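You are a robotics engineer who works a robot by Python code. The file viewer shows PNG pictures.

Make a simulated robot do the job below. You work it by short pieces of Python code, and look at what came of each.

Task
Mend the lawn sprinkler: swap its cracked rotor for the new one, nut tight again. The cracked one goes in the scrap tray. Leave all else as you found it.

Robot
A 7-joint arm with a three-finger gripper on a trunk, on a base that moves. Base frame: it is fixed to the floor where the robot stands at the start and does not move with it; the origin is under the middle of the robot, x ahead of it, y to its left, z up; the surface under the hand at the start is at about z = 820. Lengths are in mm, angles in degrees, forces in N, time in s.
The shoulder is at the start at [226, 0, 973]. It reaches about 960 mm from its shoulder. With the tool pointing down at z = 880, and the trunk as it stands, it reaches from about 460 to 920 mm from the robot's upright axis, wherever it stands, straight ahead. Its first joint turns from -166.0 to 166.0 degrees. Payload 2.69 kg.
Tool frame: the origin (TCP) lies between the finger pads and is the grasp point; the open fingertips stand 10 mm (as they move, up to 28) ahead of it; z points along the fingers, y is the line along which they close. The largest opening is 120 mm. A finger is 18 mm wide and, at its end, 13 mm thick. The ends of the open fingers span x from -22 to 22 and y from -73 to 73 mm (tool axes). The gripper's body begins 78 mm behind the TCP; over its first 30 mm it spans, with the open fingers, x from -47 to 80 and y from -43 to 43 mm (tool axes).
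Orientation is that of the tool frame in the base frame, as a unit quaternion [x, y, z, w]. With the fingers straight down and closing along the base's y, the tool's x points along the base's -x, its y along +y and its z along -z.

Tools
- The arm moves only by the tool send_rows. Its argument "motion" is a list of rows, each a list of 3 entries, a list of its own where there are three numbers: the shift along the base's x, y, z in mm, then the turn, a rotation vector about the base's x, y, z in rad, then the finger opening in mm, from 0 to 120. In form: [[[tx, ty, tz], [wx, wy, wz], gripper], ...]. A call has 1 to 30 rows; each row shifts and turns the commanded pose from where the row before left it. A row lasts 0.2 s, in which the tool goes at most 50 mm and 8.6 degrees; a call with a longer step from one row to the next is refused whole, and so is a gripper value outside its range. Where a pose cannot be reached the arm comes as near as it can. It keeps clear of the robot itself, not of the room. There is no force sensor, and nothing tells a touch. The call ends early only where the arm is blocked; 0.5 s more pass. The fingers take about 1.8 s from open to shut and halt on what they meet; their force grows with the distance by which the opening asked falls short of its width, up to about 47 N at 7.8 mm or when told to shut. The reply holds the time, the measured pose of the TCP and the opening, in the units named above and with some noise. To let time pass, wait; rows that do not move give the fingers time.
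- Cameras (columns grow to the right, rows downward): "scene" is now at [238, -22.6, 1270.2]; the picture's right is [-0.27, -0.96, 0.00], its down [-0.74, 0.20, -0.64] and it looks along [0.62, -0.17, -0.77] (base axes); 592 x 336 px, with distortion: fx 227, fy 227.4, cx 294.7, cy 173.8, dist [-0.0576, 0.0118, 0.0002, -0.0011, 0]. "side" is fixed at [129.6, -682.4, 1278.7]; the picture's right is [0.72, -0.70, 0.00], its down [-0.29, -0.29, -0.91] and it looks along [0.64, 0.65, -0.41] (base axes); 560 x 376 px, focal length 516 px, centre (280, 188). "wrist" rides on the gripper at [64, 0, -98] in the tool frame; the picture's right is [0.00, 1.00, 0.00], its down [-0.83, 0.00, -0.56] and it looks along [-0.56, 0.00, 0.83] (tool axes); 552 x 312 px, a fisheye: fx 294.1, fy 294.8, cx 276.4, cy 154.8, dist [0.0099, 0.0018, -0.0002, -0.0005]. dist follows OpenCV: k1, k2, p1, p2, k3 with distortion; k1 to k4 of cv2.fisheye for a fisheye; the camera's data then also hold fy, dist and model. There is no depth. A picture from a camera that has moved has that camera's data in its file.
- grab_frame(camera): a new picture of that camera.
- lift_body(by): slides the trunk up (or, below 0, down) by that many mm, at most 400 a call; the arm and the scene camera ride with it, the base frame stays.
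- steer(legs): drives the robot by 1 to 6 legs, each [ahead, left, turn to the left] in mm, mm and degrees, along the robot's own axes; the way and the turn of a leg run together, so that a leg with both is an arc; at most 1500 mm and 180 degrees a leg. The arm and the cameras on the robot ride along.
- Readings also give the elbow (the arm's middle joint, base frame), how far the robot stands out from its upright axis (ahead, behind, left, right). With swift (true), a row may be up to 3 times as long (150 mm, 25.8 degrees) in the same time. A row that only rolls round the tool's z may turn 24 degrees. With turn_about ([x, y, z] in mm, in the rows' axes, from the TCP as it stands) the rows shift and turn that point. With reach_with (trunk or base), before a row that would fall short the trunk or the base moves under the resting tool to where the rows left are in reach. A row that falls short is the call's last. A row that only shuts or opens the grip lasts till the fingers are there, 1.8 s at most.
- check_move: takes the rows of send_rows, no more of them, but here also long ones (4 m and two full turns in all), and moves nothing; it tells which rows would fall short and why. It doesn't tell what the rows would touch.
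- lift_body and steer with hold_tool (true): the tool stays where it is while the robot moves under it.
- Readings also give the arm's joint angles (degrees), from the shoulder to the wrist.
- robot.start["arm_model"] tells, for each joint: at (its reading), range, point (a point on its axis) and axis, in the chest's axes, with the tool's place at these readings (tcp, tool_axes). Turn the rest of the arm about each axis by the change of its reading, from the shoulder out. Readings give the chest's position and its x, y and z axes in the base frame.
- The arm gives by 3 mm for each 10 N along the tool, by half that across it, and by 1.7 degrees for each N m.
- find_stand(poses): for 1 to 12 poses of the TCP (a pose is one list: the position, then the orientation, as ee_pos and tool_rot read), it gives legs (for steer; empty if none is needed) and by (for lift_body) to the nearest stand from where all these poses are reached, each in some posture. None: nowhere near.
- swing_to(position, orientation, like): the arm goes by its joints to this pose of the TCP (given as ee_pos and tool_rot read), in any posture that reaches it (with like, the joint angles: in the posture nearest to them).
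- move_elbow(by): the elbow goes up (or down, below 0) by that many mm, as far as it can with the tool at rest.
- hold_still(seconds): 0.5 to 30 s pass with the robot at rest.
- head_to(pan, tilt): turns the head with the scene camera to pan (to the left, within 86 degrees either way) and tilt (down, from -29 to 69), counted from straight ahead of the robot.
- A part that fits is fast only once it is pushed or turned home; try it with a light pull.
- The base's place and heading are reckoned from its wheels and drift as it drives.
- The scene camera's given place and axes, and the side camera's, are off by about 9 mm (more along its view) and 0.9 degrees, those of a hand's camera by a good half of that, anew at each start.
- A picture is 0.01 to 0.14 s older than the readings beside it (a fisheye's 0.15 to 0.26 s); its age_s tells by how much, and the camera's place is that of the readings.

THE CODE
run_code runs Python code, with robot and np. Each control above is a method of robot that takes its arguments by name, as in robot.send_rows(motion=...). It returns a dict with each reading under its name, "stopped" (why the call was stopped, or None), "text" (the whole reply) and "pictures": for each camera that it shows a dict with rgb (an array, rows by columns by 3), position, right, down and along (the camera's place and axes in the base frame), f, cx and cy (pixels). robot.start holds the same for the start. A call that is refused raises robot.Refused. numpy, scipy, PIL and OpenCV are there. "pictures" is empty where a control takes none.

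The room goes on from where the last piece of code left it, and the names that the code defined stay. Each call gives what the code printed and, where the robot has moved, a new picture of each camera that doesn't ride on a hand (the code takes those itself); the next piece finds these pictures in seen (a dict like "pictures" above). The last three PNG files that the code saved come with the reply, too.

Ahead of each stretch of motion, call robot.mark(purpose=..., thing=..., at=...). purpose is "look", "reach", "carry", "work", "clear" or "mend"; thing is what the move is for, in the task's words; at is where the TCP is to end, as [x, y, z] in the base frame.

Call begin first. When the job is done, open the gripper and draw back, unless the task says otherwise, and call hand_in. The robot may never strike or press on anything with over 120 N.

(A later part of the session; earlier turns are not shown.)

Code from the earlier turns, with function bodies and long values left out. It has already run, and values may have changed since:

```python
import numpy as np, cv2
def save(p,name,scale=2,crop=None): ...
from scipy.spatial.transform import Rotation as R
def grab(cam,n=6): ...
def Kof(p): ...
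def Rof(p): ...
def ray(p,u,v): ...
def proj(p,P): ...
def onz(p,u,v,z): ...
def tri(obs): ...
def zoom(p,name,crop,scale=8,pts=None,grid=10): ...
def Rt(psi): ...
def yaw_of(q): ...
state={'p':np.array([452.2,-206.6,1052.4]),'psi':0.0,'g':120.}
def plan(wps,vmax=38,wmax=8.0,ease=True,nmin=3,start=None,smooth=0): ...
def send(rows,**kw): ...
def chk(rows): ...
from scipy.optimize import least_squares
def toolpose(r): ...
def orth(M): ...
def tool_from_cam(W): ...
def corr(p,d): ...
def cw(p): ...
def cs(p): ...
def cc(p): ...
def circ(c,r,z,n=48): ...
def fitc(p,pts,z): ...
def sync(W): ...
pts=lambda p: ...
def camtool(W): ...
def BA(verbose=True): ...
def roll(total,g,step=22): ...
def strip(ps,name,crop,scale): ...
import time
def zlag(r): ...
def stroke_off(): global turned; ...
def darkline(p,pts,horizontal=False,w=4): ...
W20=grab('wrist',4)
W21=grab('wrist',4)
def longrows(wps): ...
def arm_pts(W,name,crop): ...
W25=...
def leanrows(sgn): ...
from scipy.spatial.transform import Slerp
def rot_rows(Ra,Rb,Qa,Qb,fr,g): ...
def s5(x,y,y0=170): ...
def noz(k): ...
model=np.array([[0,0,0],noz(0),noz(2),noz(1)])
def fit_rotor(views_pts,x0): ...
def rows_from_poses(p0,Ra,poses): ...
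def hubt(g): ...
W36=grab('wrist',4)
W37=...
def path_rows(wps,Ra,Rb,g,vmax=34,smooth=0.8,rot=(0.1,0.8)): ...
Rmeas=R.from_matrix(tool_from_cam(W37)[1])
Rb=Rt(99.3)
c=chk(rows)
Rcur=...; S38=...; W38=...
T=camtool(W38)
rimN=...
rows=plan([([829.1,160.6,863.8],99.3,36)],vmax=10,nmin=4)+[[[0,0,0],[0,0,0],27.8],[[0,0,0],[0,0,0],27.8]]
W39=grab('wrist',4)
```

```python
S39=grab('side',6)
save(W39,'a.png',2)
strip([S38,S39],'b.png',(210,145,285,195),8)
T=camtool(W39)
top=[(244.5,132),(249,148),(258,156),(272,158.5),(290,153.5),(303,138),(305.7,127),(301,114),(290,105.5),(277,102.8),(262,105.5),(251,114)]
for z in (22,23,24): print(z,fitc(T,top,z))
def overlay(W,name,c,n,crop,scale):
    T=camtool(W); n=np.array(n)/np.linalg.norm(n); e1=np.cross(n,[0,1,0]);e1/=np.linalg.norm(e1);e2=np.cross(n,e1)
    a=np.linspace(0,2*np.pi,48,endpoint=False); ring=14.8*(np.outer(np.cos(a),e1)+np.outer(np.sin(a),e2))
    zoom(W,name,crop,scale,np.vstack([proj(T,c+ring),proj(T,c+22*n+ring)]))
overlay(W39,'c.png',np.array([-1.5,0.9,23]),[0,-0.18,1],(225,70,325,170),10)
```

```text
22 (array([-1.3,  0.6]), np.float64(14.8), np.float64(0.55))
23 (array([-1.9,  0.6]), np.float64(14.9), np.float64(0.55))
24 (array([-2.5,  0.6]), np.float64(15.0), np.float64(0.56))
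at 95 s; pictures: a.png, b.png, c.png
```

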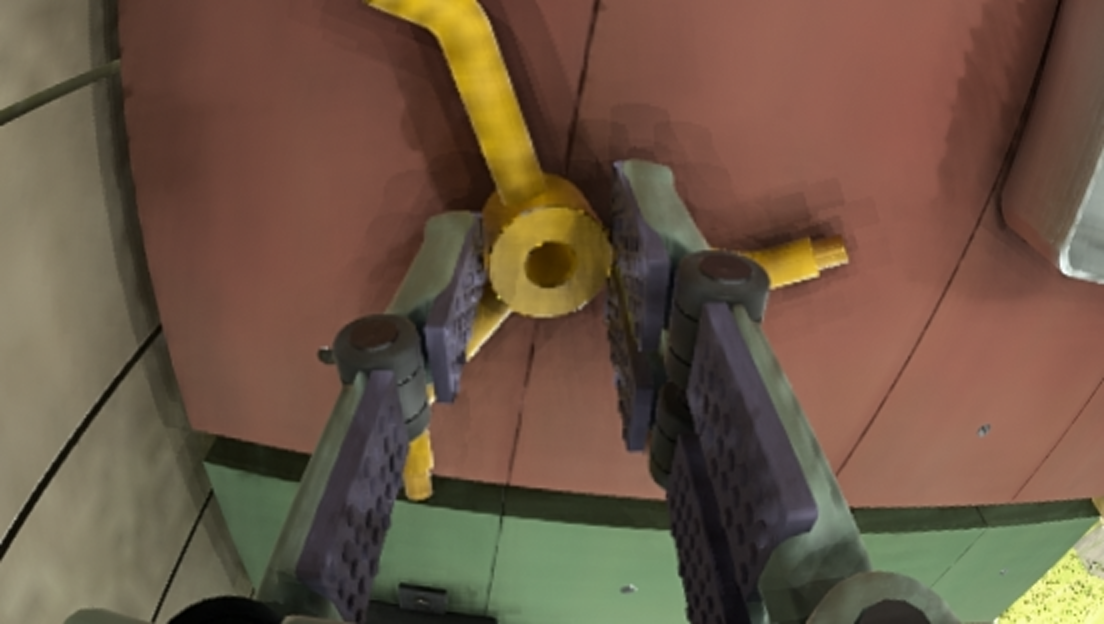

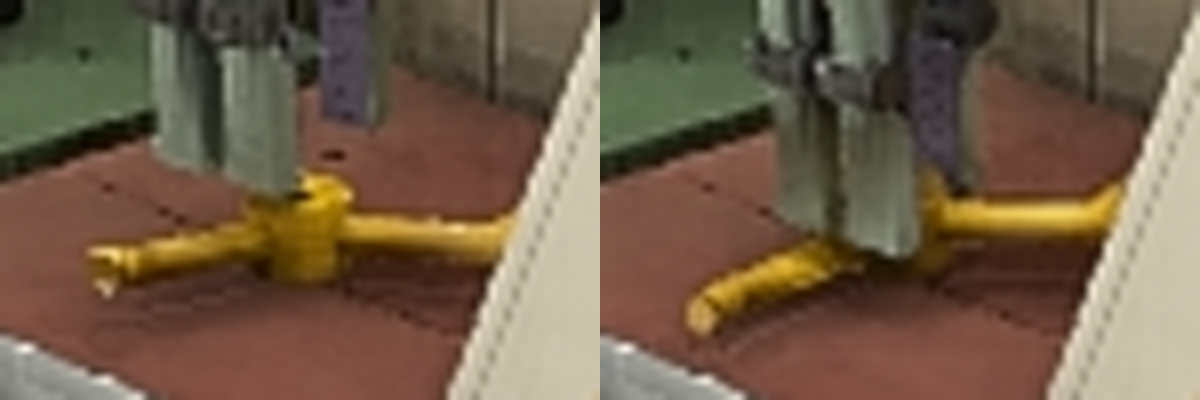

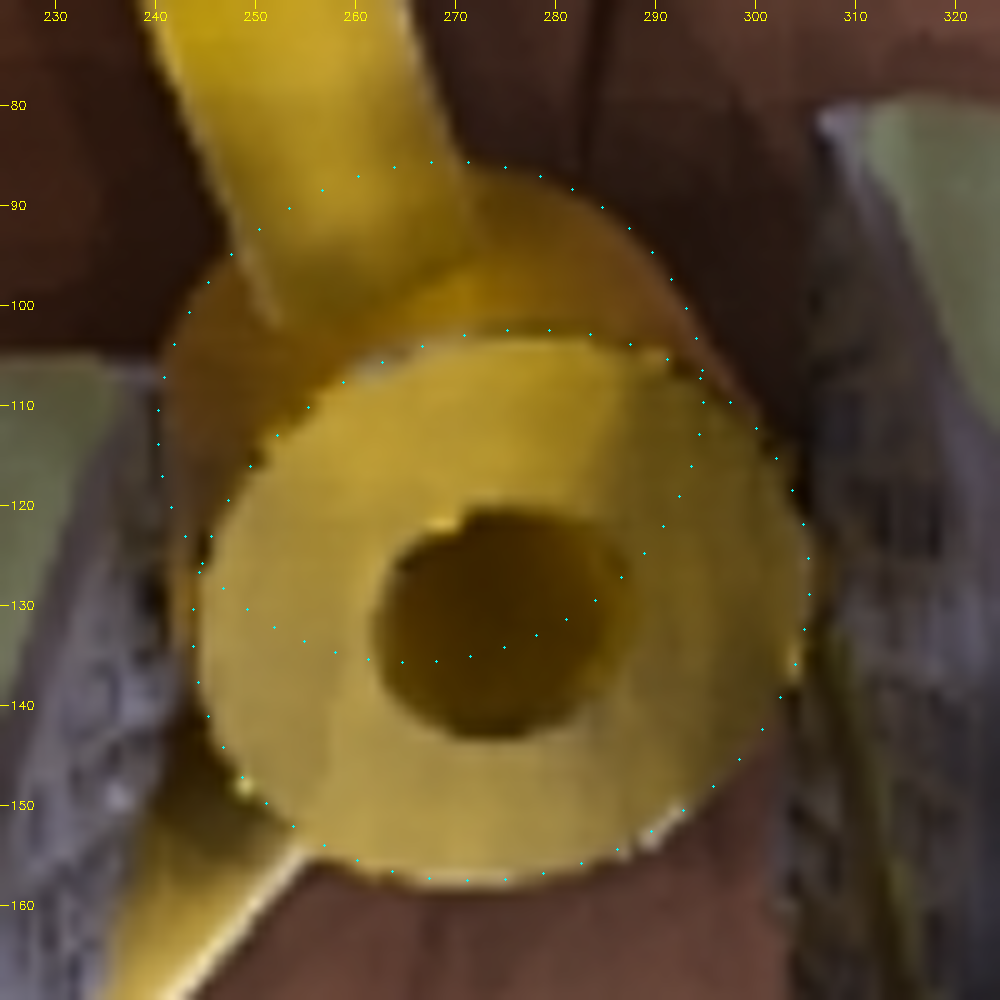

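```python
robot.mark(purpose='mend',thing='new rotor',at=[831.5,161,864])
r40=send([[[1.5,0.25,0],[0,0,0],37],[[2.3,0.35,-0.3],[0,0,0],37],[[0,0,0],[0,0,0],37]])
time.sleep(0.4)
W40=grab('wrist',4)
sync(W40)
overlay(W40,'c.png',np.array([-1.5,0.3,24]),[0,0,1],(225,70,325,170),10)
```

```text
t 95.3 stop None pos [830.3, 163.0, 864.2] yaw 99.2 zaxis [ 0.002 -0.001 -1.   ] g 36.9 q [-49.1, 101.8, 87.3, 66.9, 80.2, 97.0, 62.2] | cmd [832.9 161.2 863.5] 99.3
tool [830.7 162.3 864.3] z [ 2.0e-04 -1.2e-03 -1.0e+00] yaw 99.3
at 95 s; pictures: scene, side, c.png
```

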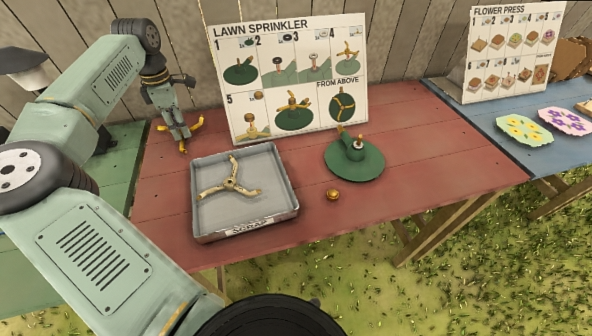

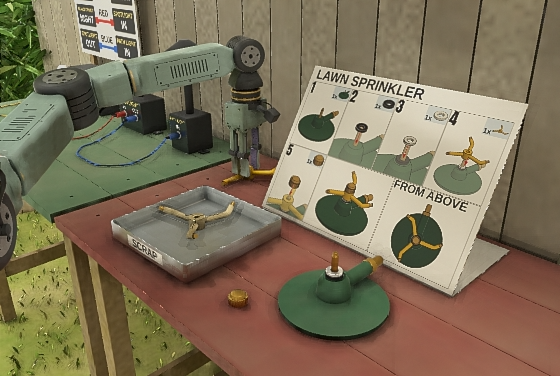

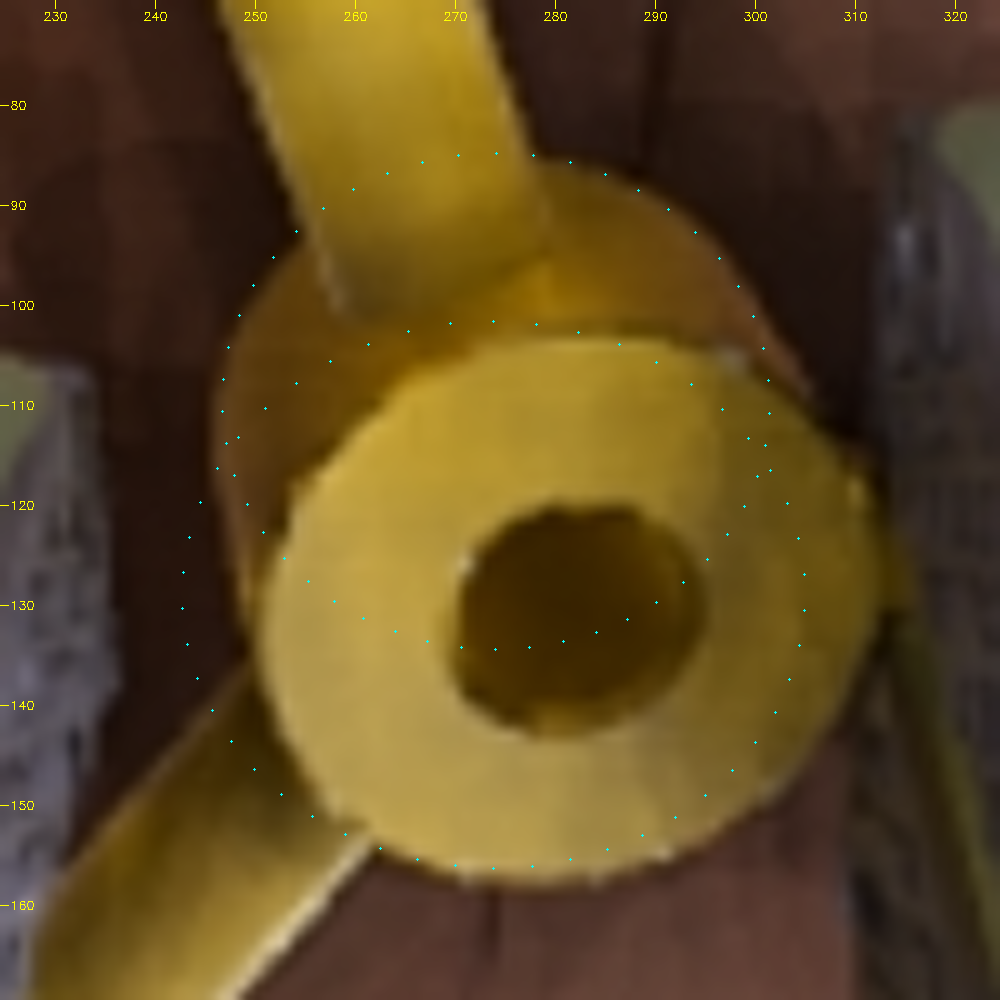

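```python
r41=send([[[0,0,1.5],[0,0,0],37],[[0,0,1.5],[0,0,0],37],[[0,0,0],[0,0,0],37]])
time.sleep(0.4)
W41=grab('wrist',4);S41=grab('side',6)
sync(W41)
overlay(W41,'c.png',np.array([-1.5,0.3,27]),[0,0,1],(225,70,325,170),10)
strip([S38,S39,S41],'b.png',(215,150,280,190),7)
```

```text
t 96.0 stop None pos [832.9, 162.7, 864.8] yaw 99.2 zaxis [ 0.001  0.002 -1.   ] g 36.9 q [-49.0, 101.8, 87.3, 66.6, 80.2, 97.0, 62.4] | cmd [832.9 161.2 866.5] 99.3
tool [834.1 162.1 865.8] z [ 8.0e-04 -1.2e-03 -1.0e+00] yaw 99.2
at 96 s; pictures: scene, side, c.png, b.png
```

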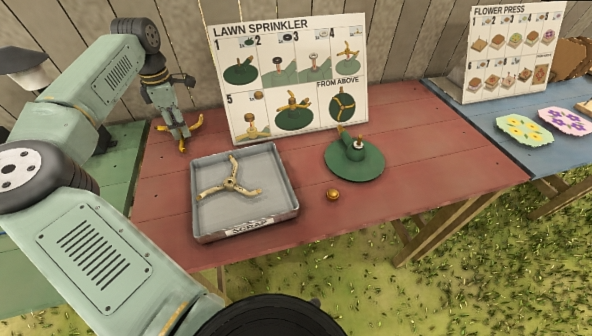

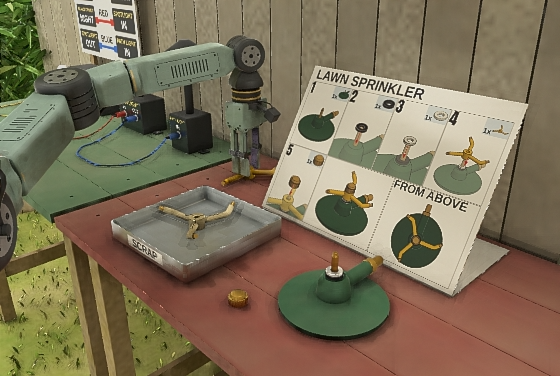

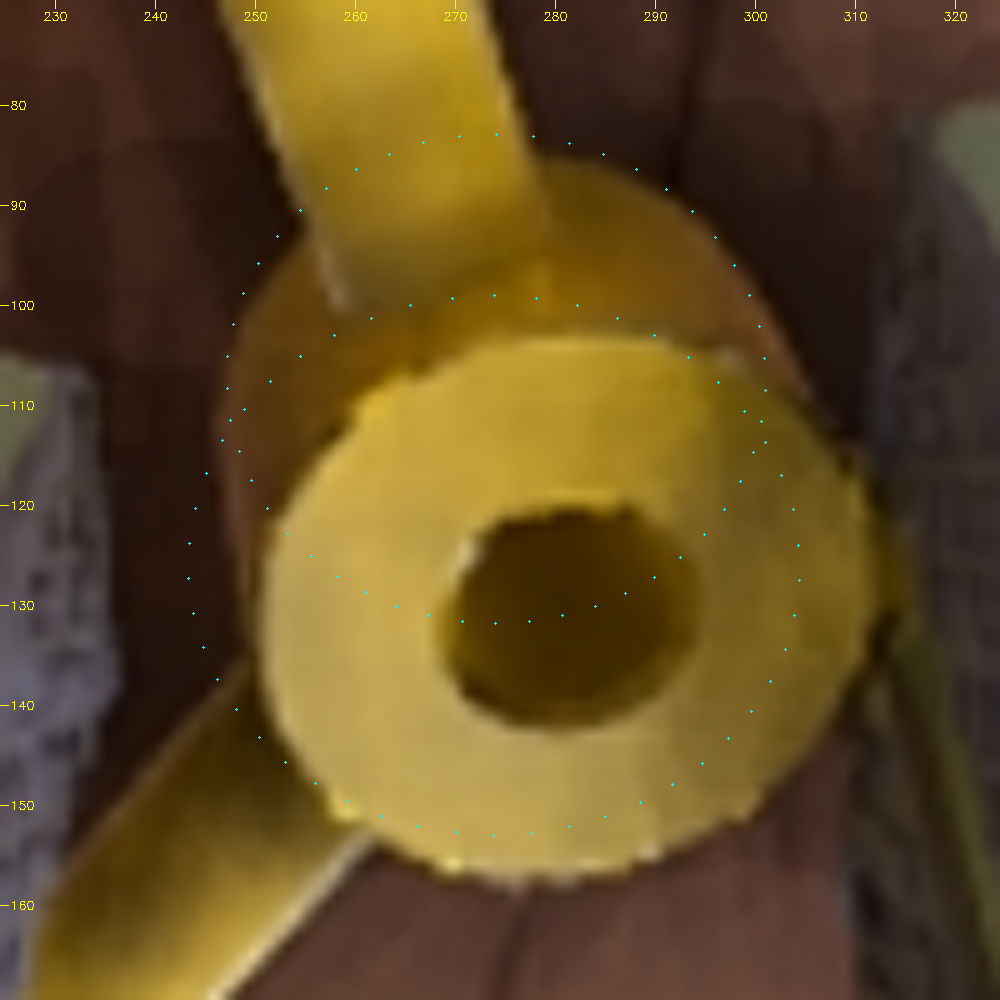

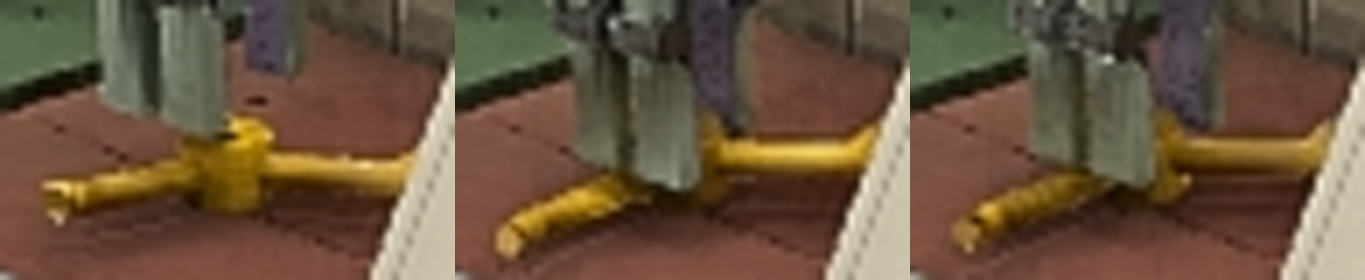

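```python
state['p']=np.array([833.3,162.3,865.4])
SP=np.array([611.3,-287.2])
hb=np.array([-1.5,-3.1,43.6])
Rb=Rt(99.3)*R.from_euler('x',-10.5,degrees=True)
tgt=np.r_[SP,917]-Rb.apply(hb); print(tgt)
rows=[[[0,0,0],[0,0,0],28.0]]+path_rows([[833,162,938],[672,112,968],[tgt[0],tgt[1]+25,975],tgt],Rt(99.3),Rb,28.0,vmax=36,smooth=1.0,rot=(0.2,0.85))
print(np.round(state['p']+np.cumsum([x[0] for x in rows],0),0))
c=chk(rows)
if 'every row' in c['text']:
    robot.mark(purpose='carry',thing='new rotor',at=[float(tgt[0]),float(tgt[1]),920])
    r42=send(rows); Rcur=Rb; state['psi']=99.3
    time.sleep(0.4)
    W42=grab('wrist',6);S42=grab('side',8);C42=grab('scene',6)
    sync(W42)
    save(W42,'a.png',2)
    zoom(S42,'b.png',(275,200,405,300),9)
    zoom(W42,'c.png',(225,50,325,170),9)
```

```text
[ 616.3754119  -287.88884846  960.4348441 ]
[[ 833.  162.  865.]
 [ 833.  162.  877.]
 [ 833.  162.  904.]
 [ 824.  159.  930.]
 [ 801.  152.  944.]
 [ 769.  142.  950.]
 [ 738.  132.  956.]
 [ 706.  123.  962.]
 [ 681.  107.  966.]
 [ 668.   81.  969.]
 [ 662.   48.  969.]
 [ 657.   14.  970.]
 [ 653.  -19.  970.]
 [ 648.  -53.  971.]
 [ 643.  -86.  972.]
 [ 638. -119.  972.]
 [ 633. -153.  973.]
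 [ 628. -186.  974.]
 [ 623. -220.  974.]
 [ 619. -252.  972.]
 [ 616. -278.  966.]
 [ 616. -288.  960.]]
22 every row is in reach
t 101.1 stop None pos [615.1, -289.0, 959.2] yaw 99.1 zaxis [-0.175 -0.027 -0.984] g 29.7 q [-15.8, 113.1, 80.0, 89.9, 56.2, 99.7, 1.1] | cmd [ 616.4 -287.9  960.4] 99.3
tool [ 615.  -288.1  960.6] z [-0.1759 -0.0267 -0.984 ] yaw 99.1
at 101 s; pictures: scene, side, a.png, b.png, c.png
```

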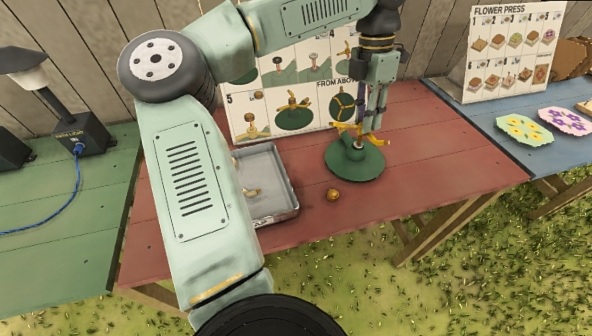

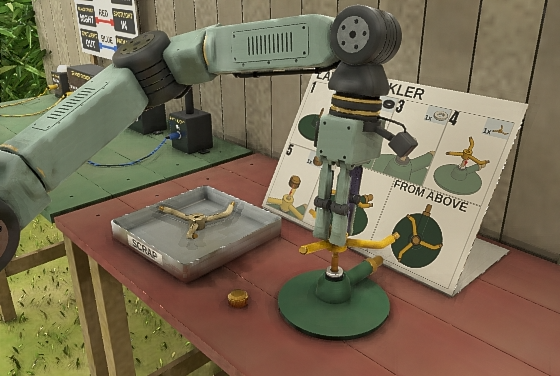

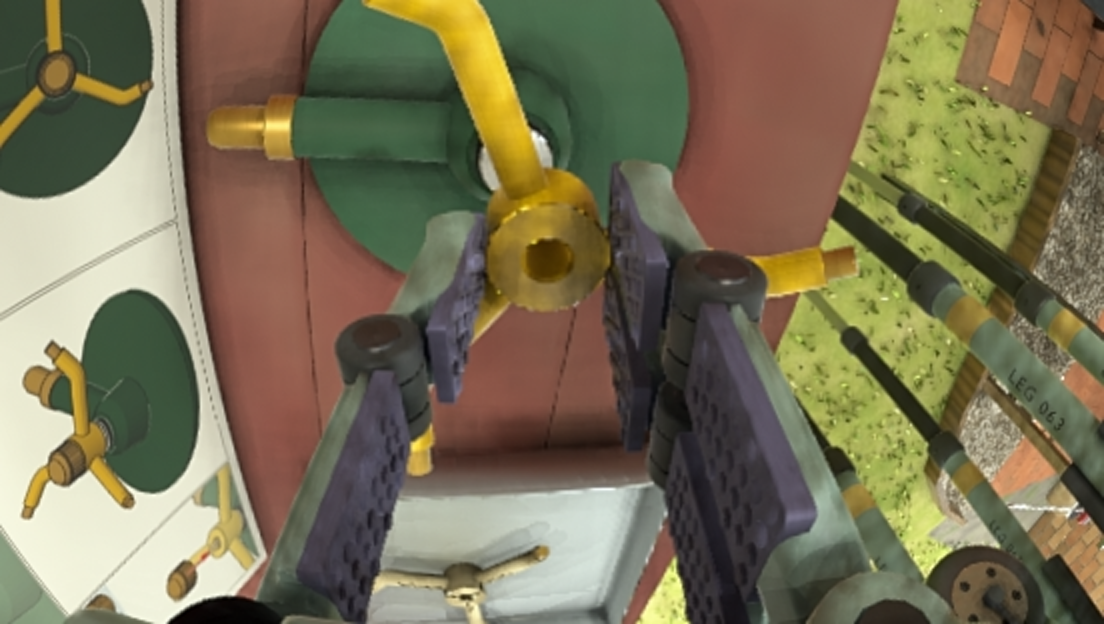

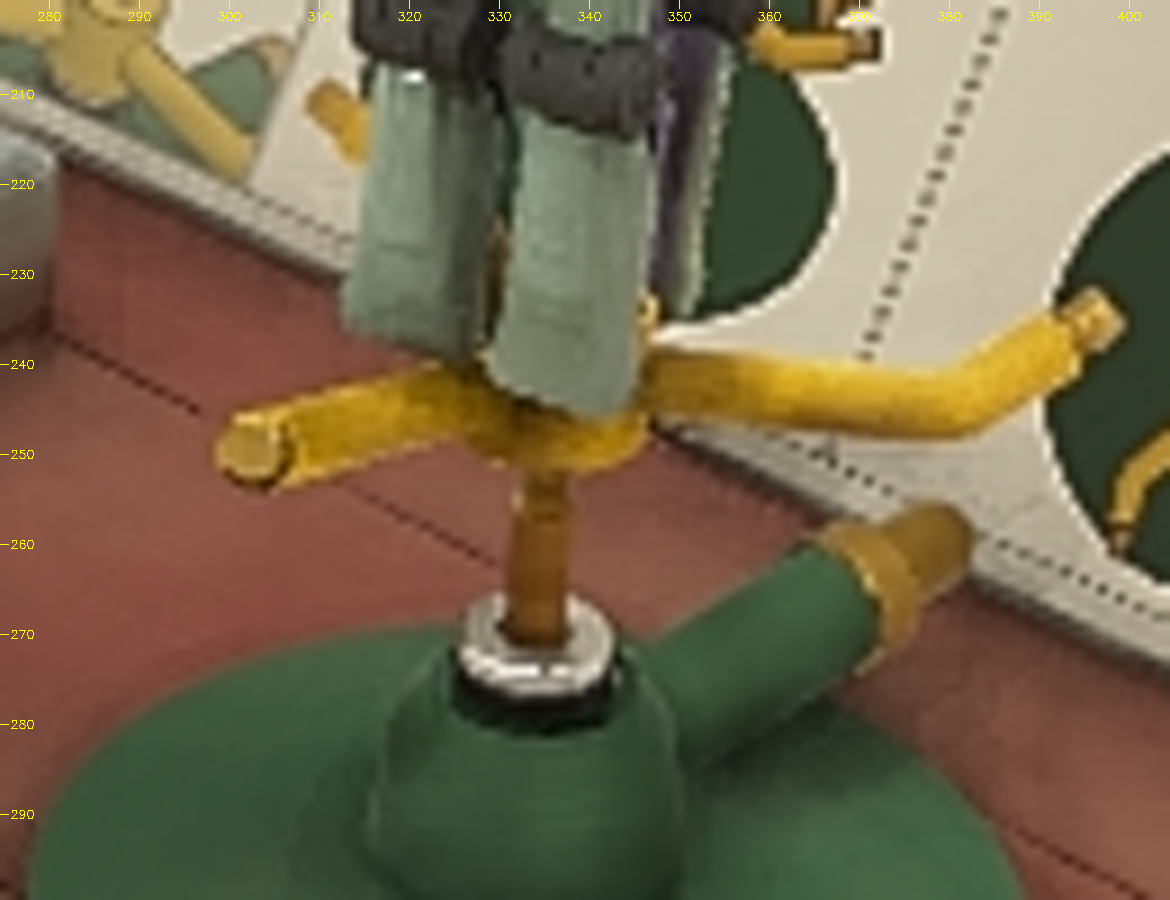

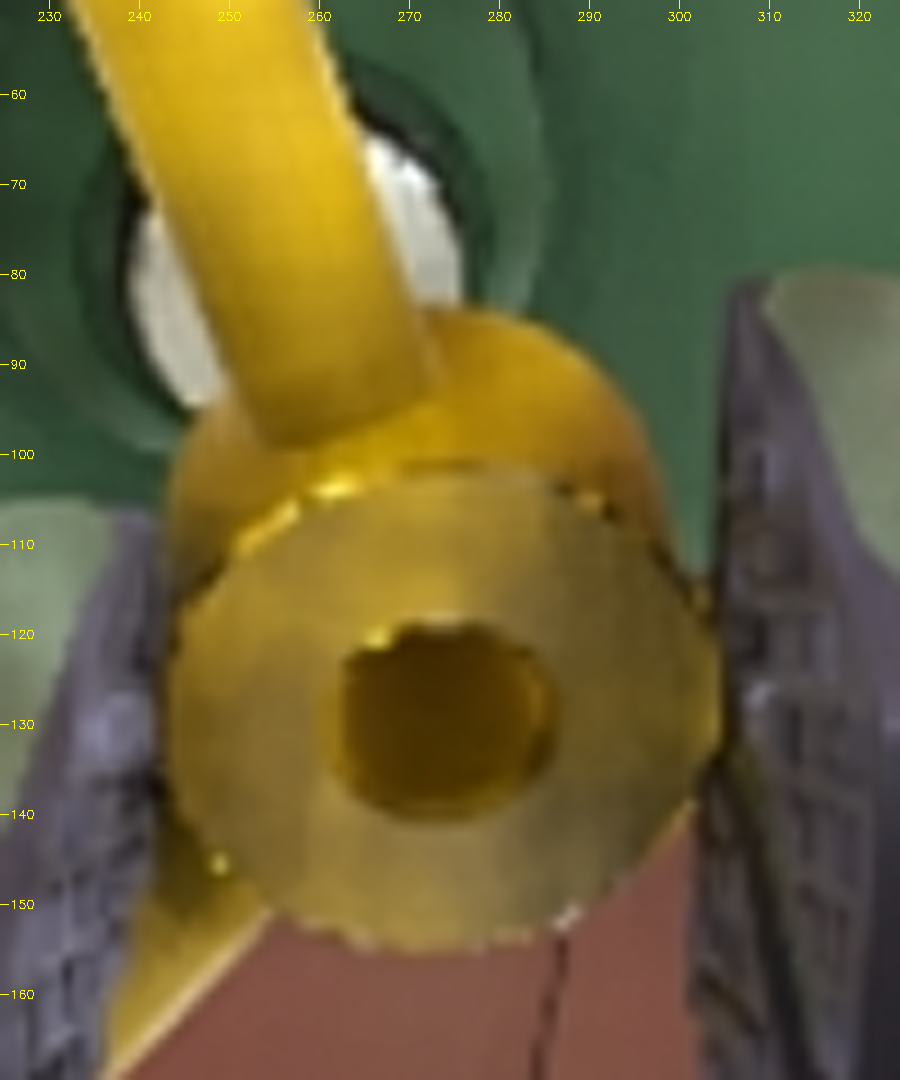

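```python
Sc=cs(S42);Wc=cw(W42)
topE=[(243,131),(245,118),(252,109),(262,103.3),(274,101.3),(289,104.8),(298,111.5),(305,124),(302,138.5),(288,152),(275,155.3),(262,153.5),(249,146)]
botE=[(244,101),(248,95),(274,83.5),(284,85.5),(292,92),(296.5,100)]
washer=[(239.3,78),(239.8,86),(244,93.5),(267,64.8),(272,69.5),(275.5,77),(275.7,82)]
def ring_res(cam,c,Rm,zr,pts,r):
    n=Rm.apply([0,0,1]);c=c+zr*n;out=[]
    for u,v in pts:
        o,d=ray(cam,u,v);P=o+d*((c-o)@n)/(d@n);out.append(np.linalg.norm(P-c)-r)
    return out
def fit2(Wc,Sc,topE,botE,wn,sn,sbot,x0):
    def res(x):
        Rm=R.from_rotvec(x[3:6]);P=Rm.apply(model)+x[:3]
        out=list(np.array(ring_res(Wc,x[:3],Rm,0,topE,14.8))/0.25)+list(np.array(ring_res(Wc,x[:3],Rm,-22,botE,14.8))/0.25)
        for i,uv in wn.items(): out+=list((proj(Wc,P[i])[0]-uv)/1.0)
        for i,uv in sn.items(): out+=list((proj(Sc,P[i])[0]+x[6:8]-uv)/0.4)
        out+=list(x[6:8]/0.7)
        return out
    s=least_squares(res,np.r_[x0,0,0]);print('rms',np.sqrt(np.mean(s.fun**2)).round(2),np.round(s.fun[-12:],1),'side off',s.x[6:].round(2)); return s.x[:3],R.from_rotvec(s.x[3:6])
x0=np.r_[611,-287,939,R.from_euler('z',174,degrees=True).as_rotvec()]
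Ph,Rr=fit2(Wc,Sc,topE,botE,{1:(419.5,131)},{1:(302.5,249.5),2:(311.5,211.5),3:(396,235)},None,x0)
n=Rr.apply([0,0,1]);print('hub top',Ph.round(1),'axis',n.round(3),np.degrees(np.arccos(n[2])).round(1),'bottom',(Ph-22*n).round(1))
p,M=tool_from_cam(W42);print('in tool',(M.T@(Ph-p)).round(1),(M.T@n).round(3))
for z in (875,876,877):print('washer',z,fitc(Wc,washer,z))
baseE=[(153.3,50),(157,75),(170,108),(190,127),(203,135),(343,35),(344.3,55),(340,80),(337,12),(165,10)]
print('base',fitc(Wc,baseE,827.3))
print('W21 washer',fitc(cw(W21),[(257,78),(262,68),(274,63.7),(286,67.5),(292,77),(292,86)],876))
print('side pred: hub bottom',proj(Sc,Ph-22*n),'spindle',proj(Sc,[[611.3,-287.2,904],[611.3,-287.2,876]]))
pts=lambda cam:np.vstack([proj(cam,Rr.apply(circ([0,0],14.8,z))+Ph) for z in (0,-22)]+[proj(cam,Rr.apply(model)+Ph)])
zoom(S42,'b.png',(290,205,405,290),10,pts(Sc))
zoom(W42,'c.png',(225,50,325,170),9,pts(Wc))
```

```text
rms 1.17 [-0.1 -0.4  0.4  0.6  2.1 -0.4  1.8 -0.5 -4.2  0.1  0.5  1.5] side off [0.36 1.02]
hub top [ 610.4 -287.8  937.3] axis [0.084 0.049 0.995] 5.6 bottom [ 608.6 -288.9  915.4]
in tool [-1.   0.3 23.7] [-0.036  0.088 -0.995]
washer 875 (array([ 610.8, -290.5]), np.float64(12.2), np.float64(0.13))
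washer 876 (array([ 610.9, -290.8]), np.float64(12.1), np.float64(0.13))
washer 877 (array([ 611.1, -291.2]), np.float64(12.1), np.float64(0.13))
base (array([ 609.4, -291.9]), np.float64(79.1), np.float64(0.55))
W21 washer (array([ 609.5, -286.4]), np.float64(12.4), np.float64(0.16))
side pred: hub bottom [[335.11371672 246.72085995]] spindle [[335.17969586 252.72216926]
 [334.44422792 269.88283941]]
at 101 s; pictures: b.png, c.png
```

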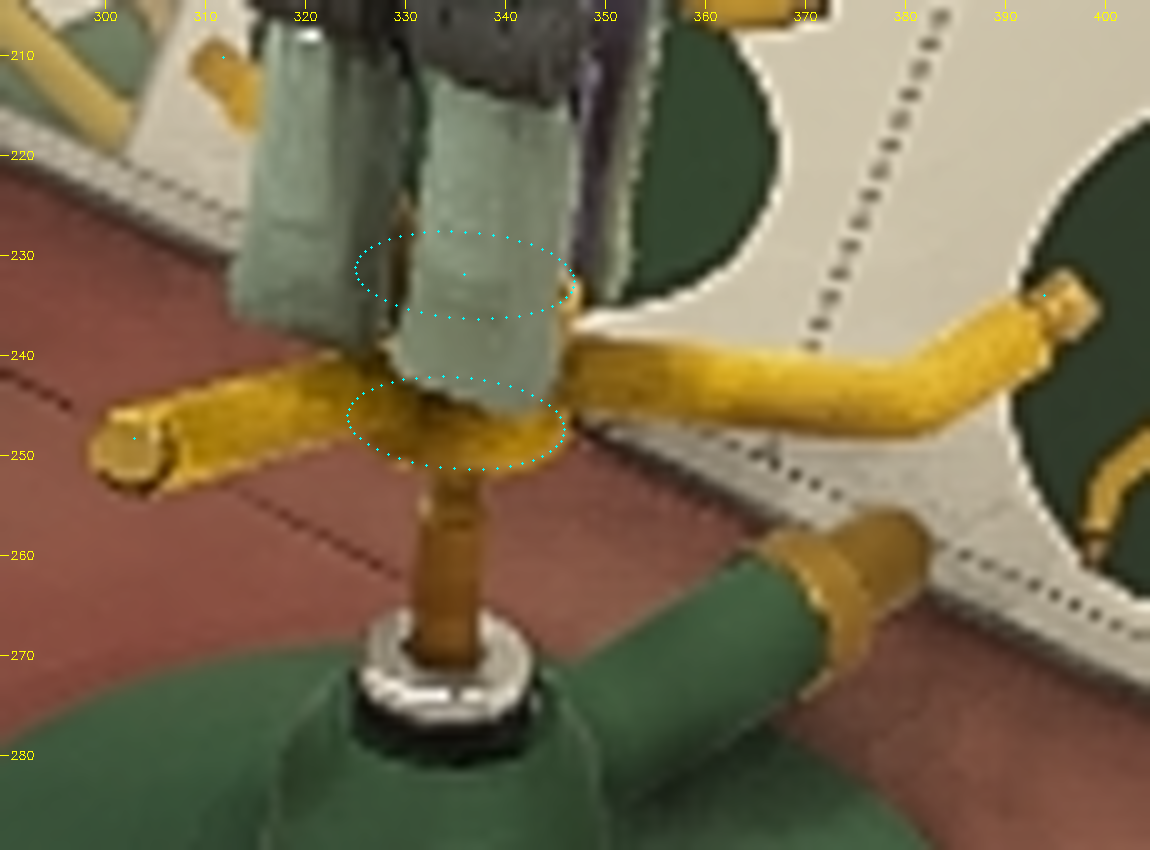

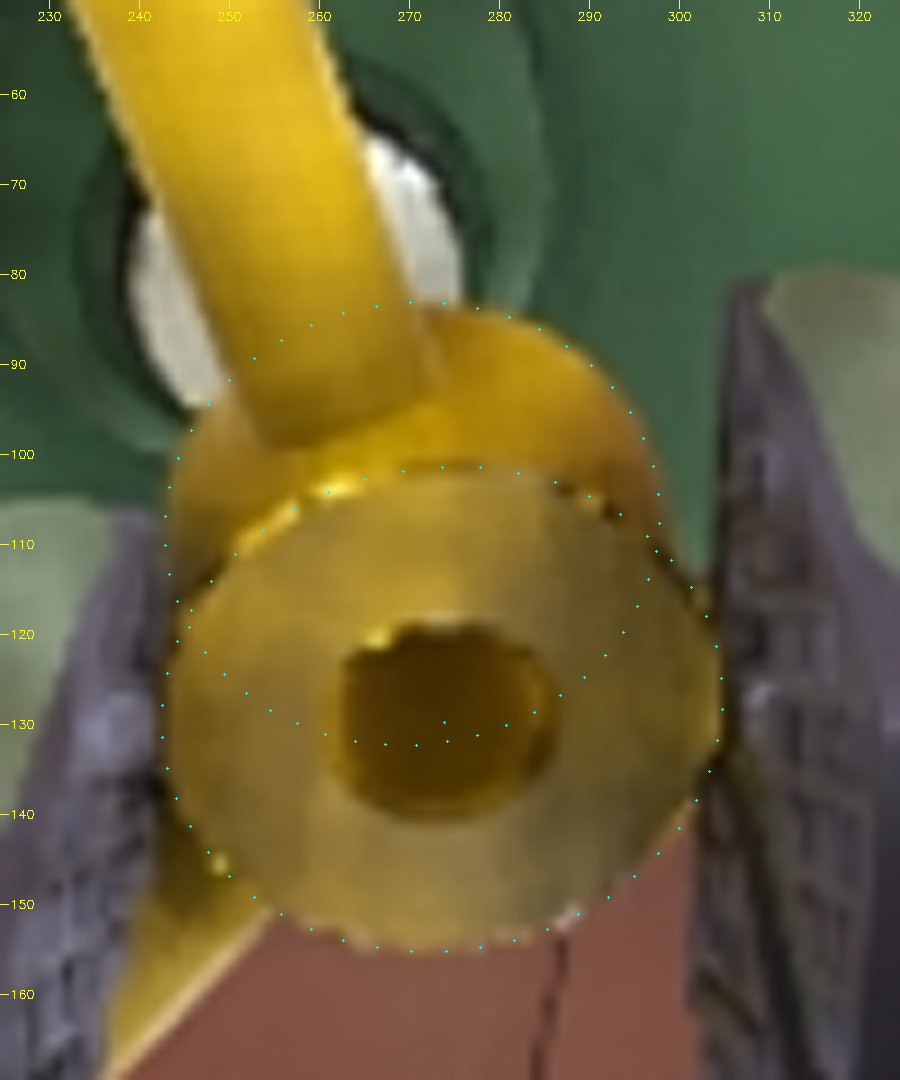

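```python
r43=robot.hold_still(seconds=0.5); print(r43['ee_pos'],r43['gripper_width'])
W43=grab('wrist',6);S43=grab('side',10);C43=grab('scene',8)
sync(W43)
zoom(S43,'b.png',(290,205,405,290),10)
zoom(W43,'c.png',(225,50,325,170),9)
zoom(C43,'a.png',(320,110,400,165),14)
```

```text
[614.3, -287.9, 959.5] 29.7
tool [ 614.3 -288.7  961. ] z [-0.1766 -0.0299 -0.9838] yaw 99.2
at 102 s; pictures: scene, side, b.png, c.png, a.png
```

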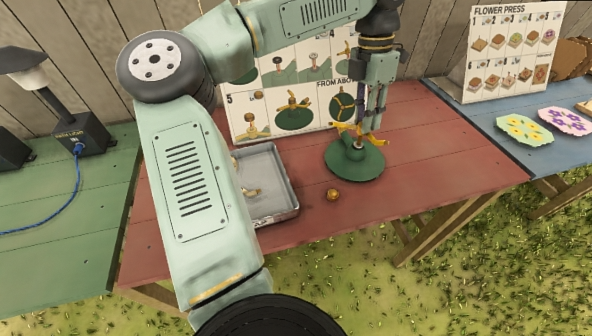

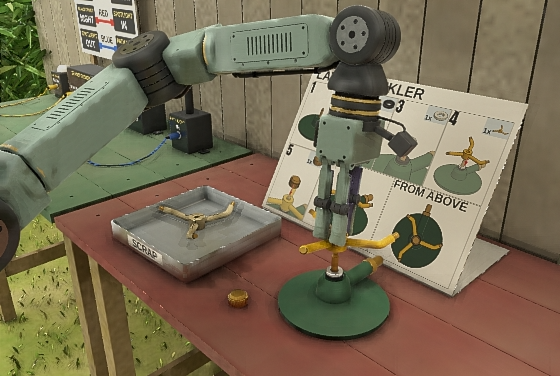

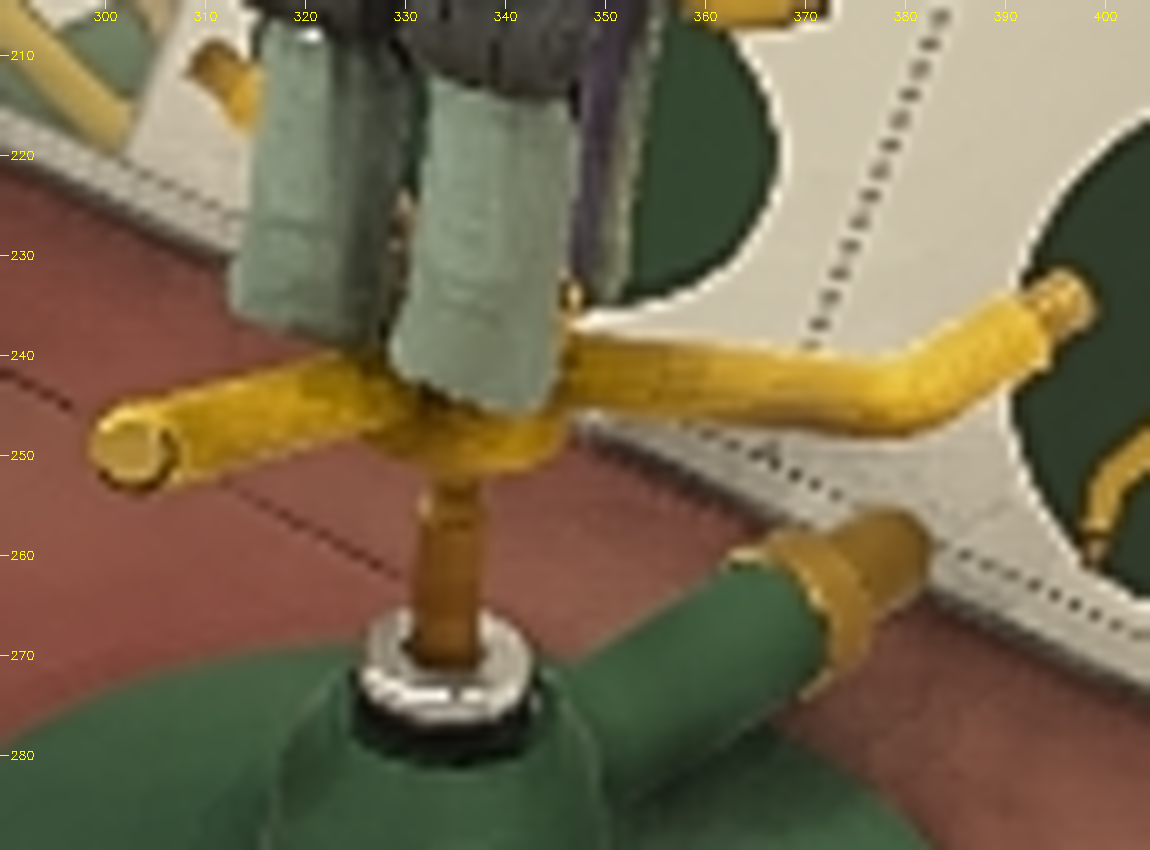

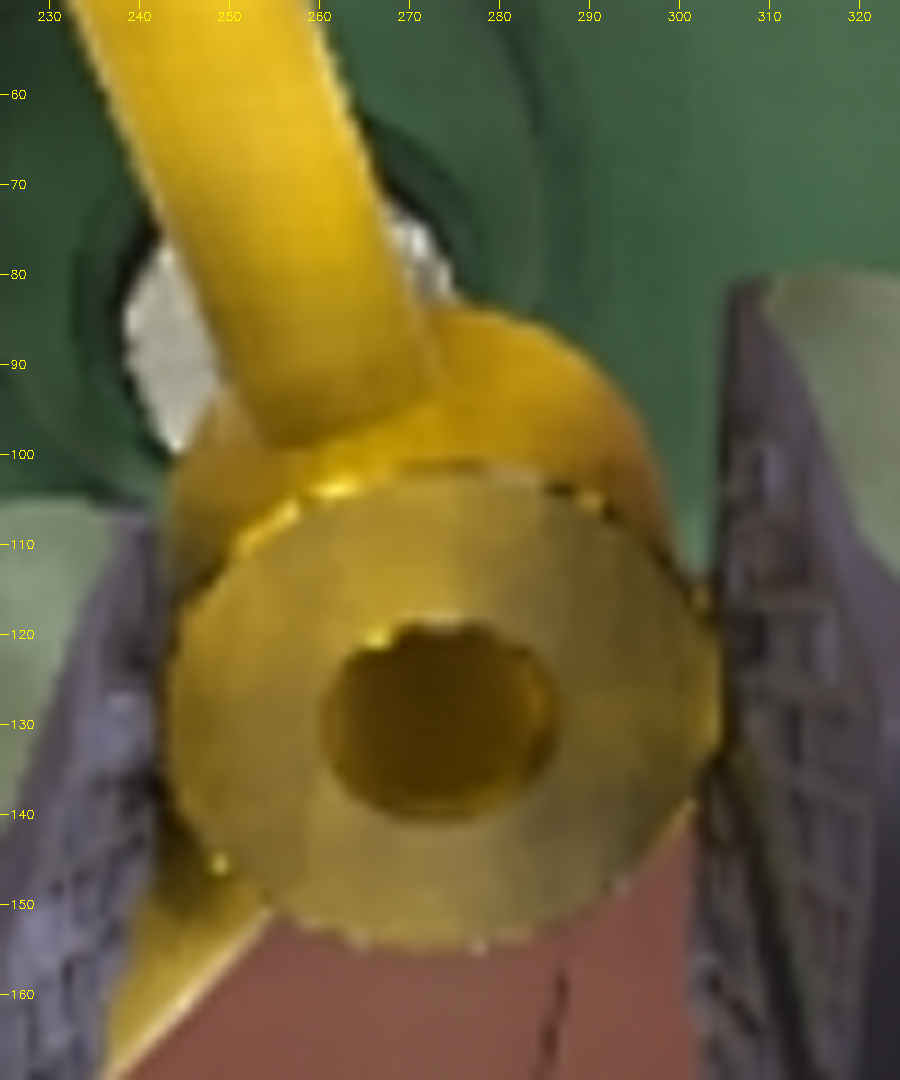

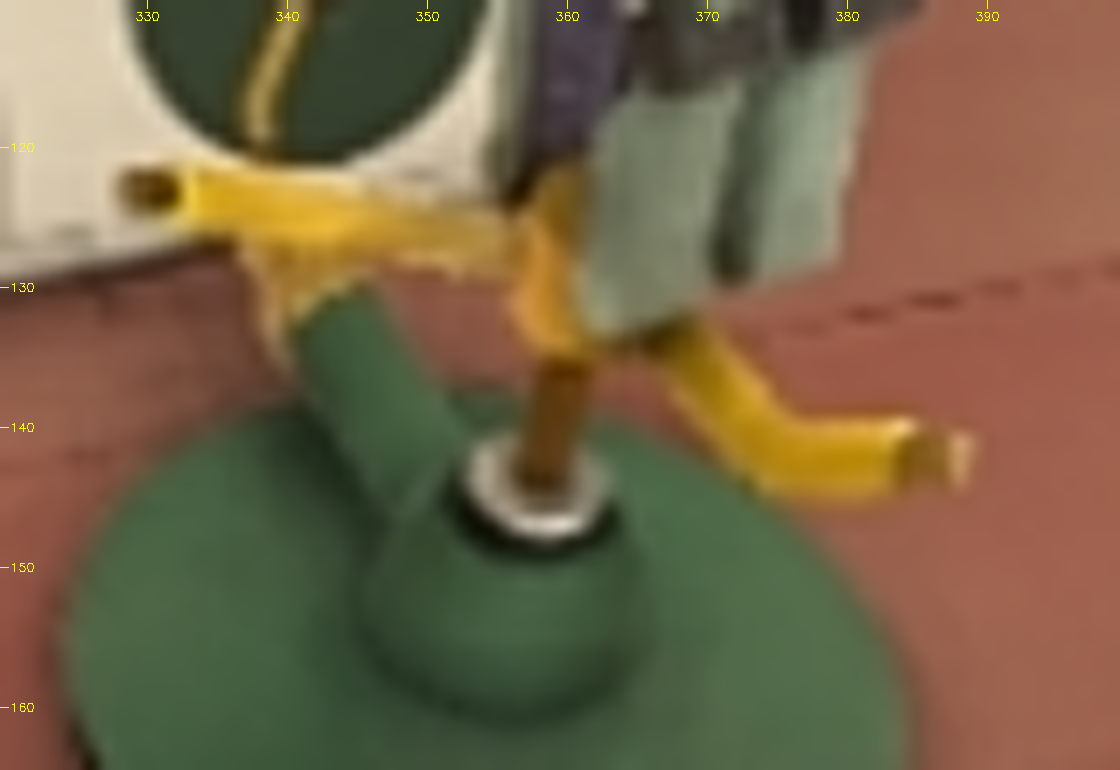

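```python
Sc=cs(S43);Wc=cw(W43);Cc=cc(C43)
def fit3(obsn,x0):
    def mod(x): return np.array([[0,0,0]]+[[x[6]*np.cos(np.radians(13.3+120*k)),x[6]*np.sin(np.radians(13.3+120*k)),x[7]] for k in (0,2,1)])
    def res(x):
        Rm=R.from_rotvec(x[3:6]);P=Rm.apply(mod(x))+x[:3]
        out=list(np.array(ring_res(Wc,x[:3],Rm,0,topE,14.8))/0.3)+list(np.array(ring_res(Wc,x[:3],Rm,-22,botE,14.8))/0.3)
        for k,(cam,pts,sg) in enumerate(obsn):
            for i,uv in pts.items(): out+=list((proj(cam,P[i])[0]+x[8+2*k:10+2*k]-uv)/sg)
        out+=list(x[8:10]/0.01)+list(x[10:]/0.7)+[(x[6]-77.5)/1.5,(x[7]-3.3)/1]
        return out
    s=least_squares(res,np.r_[x0,77,3.3,np.zeros(2*len(obsn))]);print('rms',np.sqrt(np.mean(s.fun**2)).round(2),np.round(s.fun[19:],1),s.x[6:].round(2)); return s.x[:3],R.from_rotvec(s.x[3:6])
Ph,Rr=fit3([(Wc,{1:(419.5,131)},1.0),(Sc,{1:(303,249.2),2:(311,211.3),3:(395.5,234.7)},0.4),(Cc,{1:(386,142.3),2:(330.3,123)},0.5)],x0)
n=Rr.apply([0,0,1]);print('hub top',Ph.round(1),'axis',n.round(3),np.degrees(np.arccos(n[2])).round(1),'bottom',(Ph-22*n).round(1))
p,M=tool_from_cam(W43);print('in tool',(M.T@(Ph-p)).round(1),(M.T@n).round(3))
washer=[(238.3,86),(239.5,93),(244,99.5),(242,77),(268,73),(272,77),(275,82.5)]
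print('washer',fitc(Wc,washer,876))
save(W43,'a.png',2)
g=W43['rgb'].astype(float); sc=g[...,1]-g[...,0]
pts=[]
for v in (10,25,40,55,70,85,100):
    row=sc[v]; L=[u for u in range(140,230) if row[u]>5 and row[u+1]>5 and row[u+2]>5]; Rr_=[u for u in range(360,300,-1) if row[u]>5 and row[u-1]>5]
    if L and v not in (55,70) and v>20: pts.append((L[0]-0.5,v))
    if Rr_ and v<80: pts.append((Rr_[0]+0.5,v))
pts+= [(u,[v for v in range(150,100,-1) if sc[v,u]>5 and sc[v-1,u]>5][0]+0.5) for u in (175,185,195)]
print(pts,fitc(Wc,pts,827.3))
```

```text
rms 0.65 [ 1.2 -0.4 -0.1  0.1  1.3 -0.3 -1.4  0.2  0.9 -0.4 -1.   0.  -0.   0.
  0.4  0.1  0.1  0.5  0.3 -0.9] [ 7.796e+01  2.380e+00 -0.000e+00  0.000e+00  2.900e-01  7.000e-02
  1.000e-01  3.200e-01]
hub top [ 609.7 -288.3  937.6] axis [0.089 0.054 0.995] 6.0 bottom [ 607.8 -289.5  915.7]
in tool [-1.1  0.2 23.9] [-0.037  0.083 -0.996]
washer (array([ 610. , -287.1]), np.float64(12.1), np.float64(0.15))
[(330.5, 10), (158.5, 25), (337.5, 25), (154.5, 40), (341.5, 40), (343.5, 55), (342.5, 70), (154.5, 85), (160.5, 100), (175, 120.5), (185, 129.5), (195, 136.5)] (array([ 609.5, -287.8]), np.float64(79.8), np.float64(0.32))
at 102 s; pictures: a.png
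```

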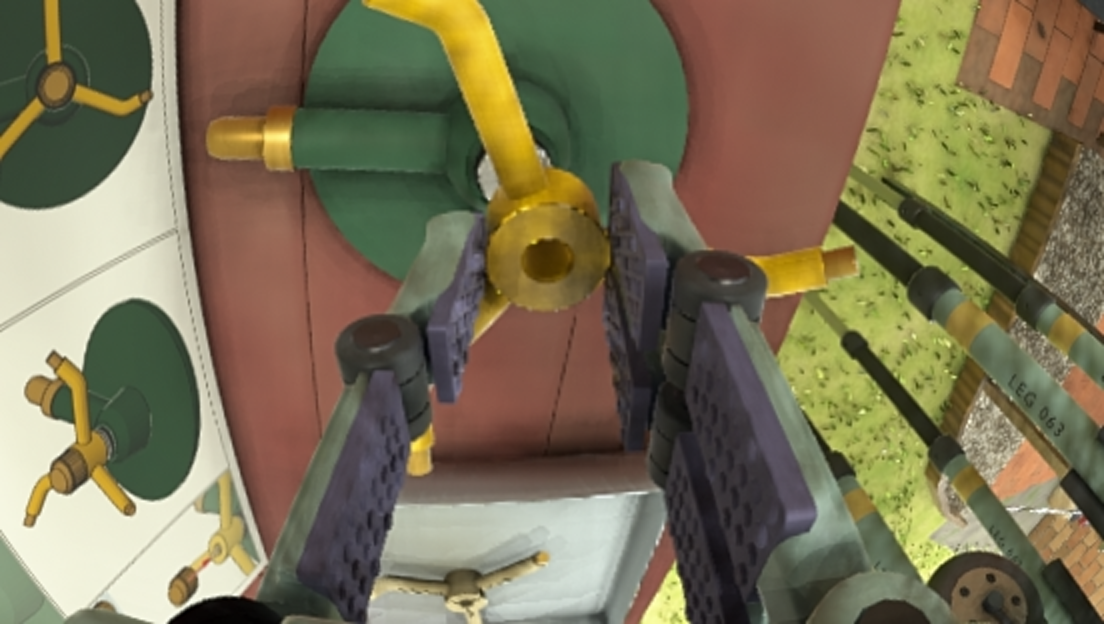

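```python
HB=Ph-22*n; hbt=M.T@(HB-p)
axr=np.cross(n,[0,0,1]); dR=R.from_rotvec(axr/np.linalg.norm(axr)*np.arcsin(np.linalg.norm(axr)))
d=np.array([610.0,-287.4,908.5])-HB; print(d,np.degrees(dR.as_rotvec()))
p0=state['p'].copy();H0=p0+Rcur.apply(hbt);poses=[]
for f in (.25,.65,1,1,1):
    Rf=R.from_rotvec(dR.as_rotvec()*f)*Rcur; poses.append((H0+d*f-Rf.apply(hbt),Rf,28.0))
rows=rows_from_poses(p0,Rcur,poses)
r44=robot.send_rows(motion=rows); state['p'],Rcur,_=poses[-1]
print(r44['ee_pos'],r44['gripper_width'],state['p'])
W44=grab('wrist',6);S44=grab('side',10);C44=grab('scene',8)
p,M=sync(W44)
Wc=cw(W44);Sc=cs(S44)
print('hub bottom',(p+M@hbt).round(1),'axis',(M@(tool_from_cam(W43)[1].T@n)).round(3))
def base_fit(W):
    g=W['rgb'].astype(float); sc=g[...,1]-g[...,0]; cam=cw(W); pts=[]
    for P in circ([610.5,-287.2],80,827.3,72):
        u0,v0=proj(cam,P)[0]; u1,v1=proj(cam,np.r_[(P[:2]-[610.5,-287.2])*1.05+[610.5,-287.2],827.3])[0]; dvec=np.array([u1-u0,v1-v0]);dvec/=np.linalg.norm(dvec)
        t=np.arange(-7,7.01,0.25);U=u0+t*dvec[0];Vv=v0+t*dvec[1]
        if U.min()<1 or Vv.min()<1 or U.max()>550 or Vv.max()>310: continue
        s=cv2.remap(sc.astype(np.float32),U.astype(np.float32)[None],Vv.astype(np.float32)[None],cv2.INTER_LINEAR)[0]
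        if s[:6].min()>15 and s[-6:].max()<-15:
            mid=(s[:6].mean()+s[-6:].mean())/2; i=np.argmax(s<mid); pts.append((U[i],Vv[i]))
    return len(pts),fitc(cam,pts,827.3)
print('base',base_fit(W44),base_fit(W43),base_fit(W21),base_fit(W20))
print('old grip tcp',tool_from_cam(W20)[0].round(1))
zoom(S44,'b.png',(290,205,405,290),10)
zoom(W44,'c.png',(225,50,325,170),9)
zoom(C44,'a.png',(320,110,400,165),14)
```

```text
[ 2.24963917  2.08515997 -7.18090358] [ 3.07746597 -5.11193374  0.        ]
[613.4, -287.7, 954.4] 29.7 [ 614.56183872 -288.2498074   953.65090572]
tool [ 613.7 -288.1  954.9] z [-0.0922  0.0208 -0.9955] yaw 99.3
hub bottom [ 611.  -286.6  909.2] axis [0.004 0.003 1.   ]
base (26, (array([ 610.4, -287.8]), np.float64(80.3), np.float64(0.15))) (26, (array([ 609.6, -287.7]), np.float64(80.6), np.float64(0.74))) (24, (array([ 609.8, -286.4]), np.float64(81.9), np.float64(0.17))) (24, (array([ 611.4, -286.6]), np.float64(79.9), np.float64(0.14)))
old grip tcp [ 611.9 -288.   920.9]
at 103 s; pictures: scene, side, b.png, c.png, a.png
```

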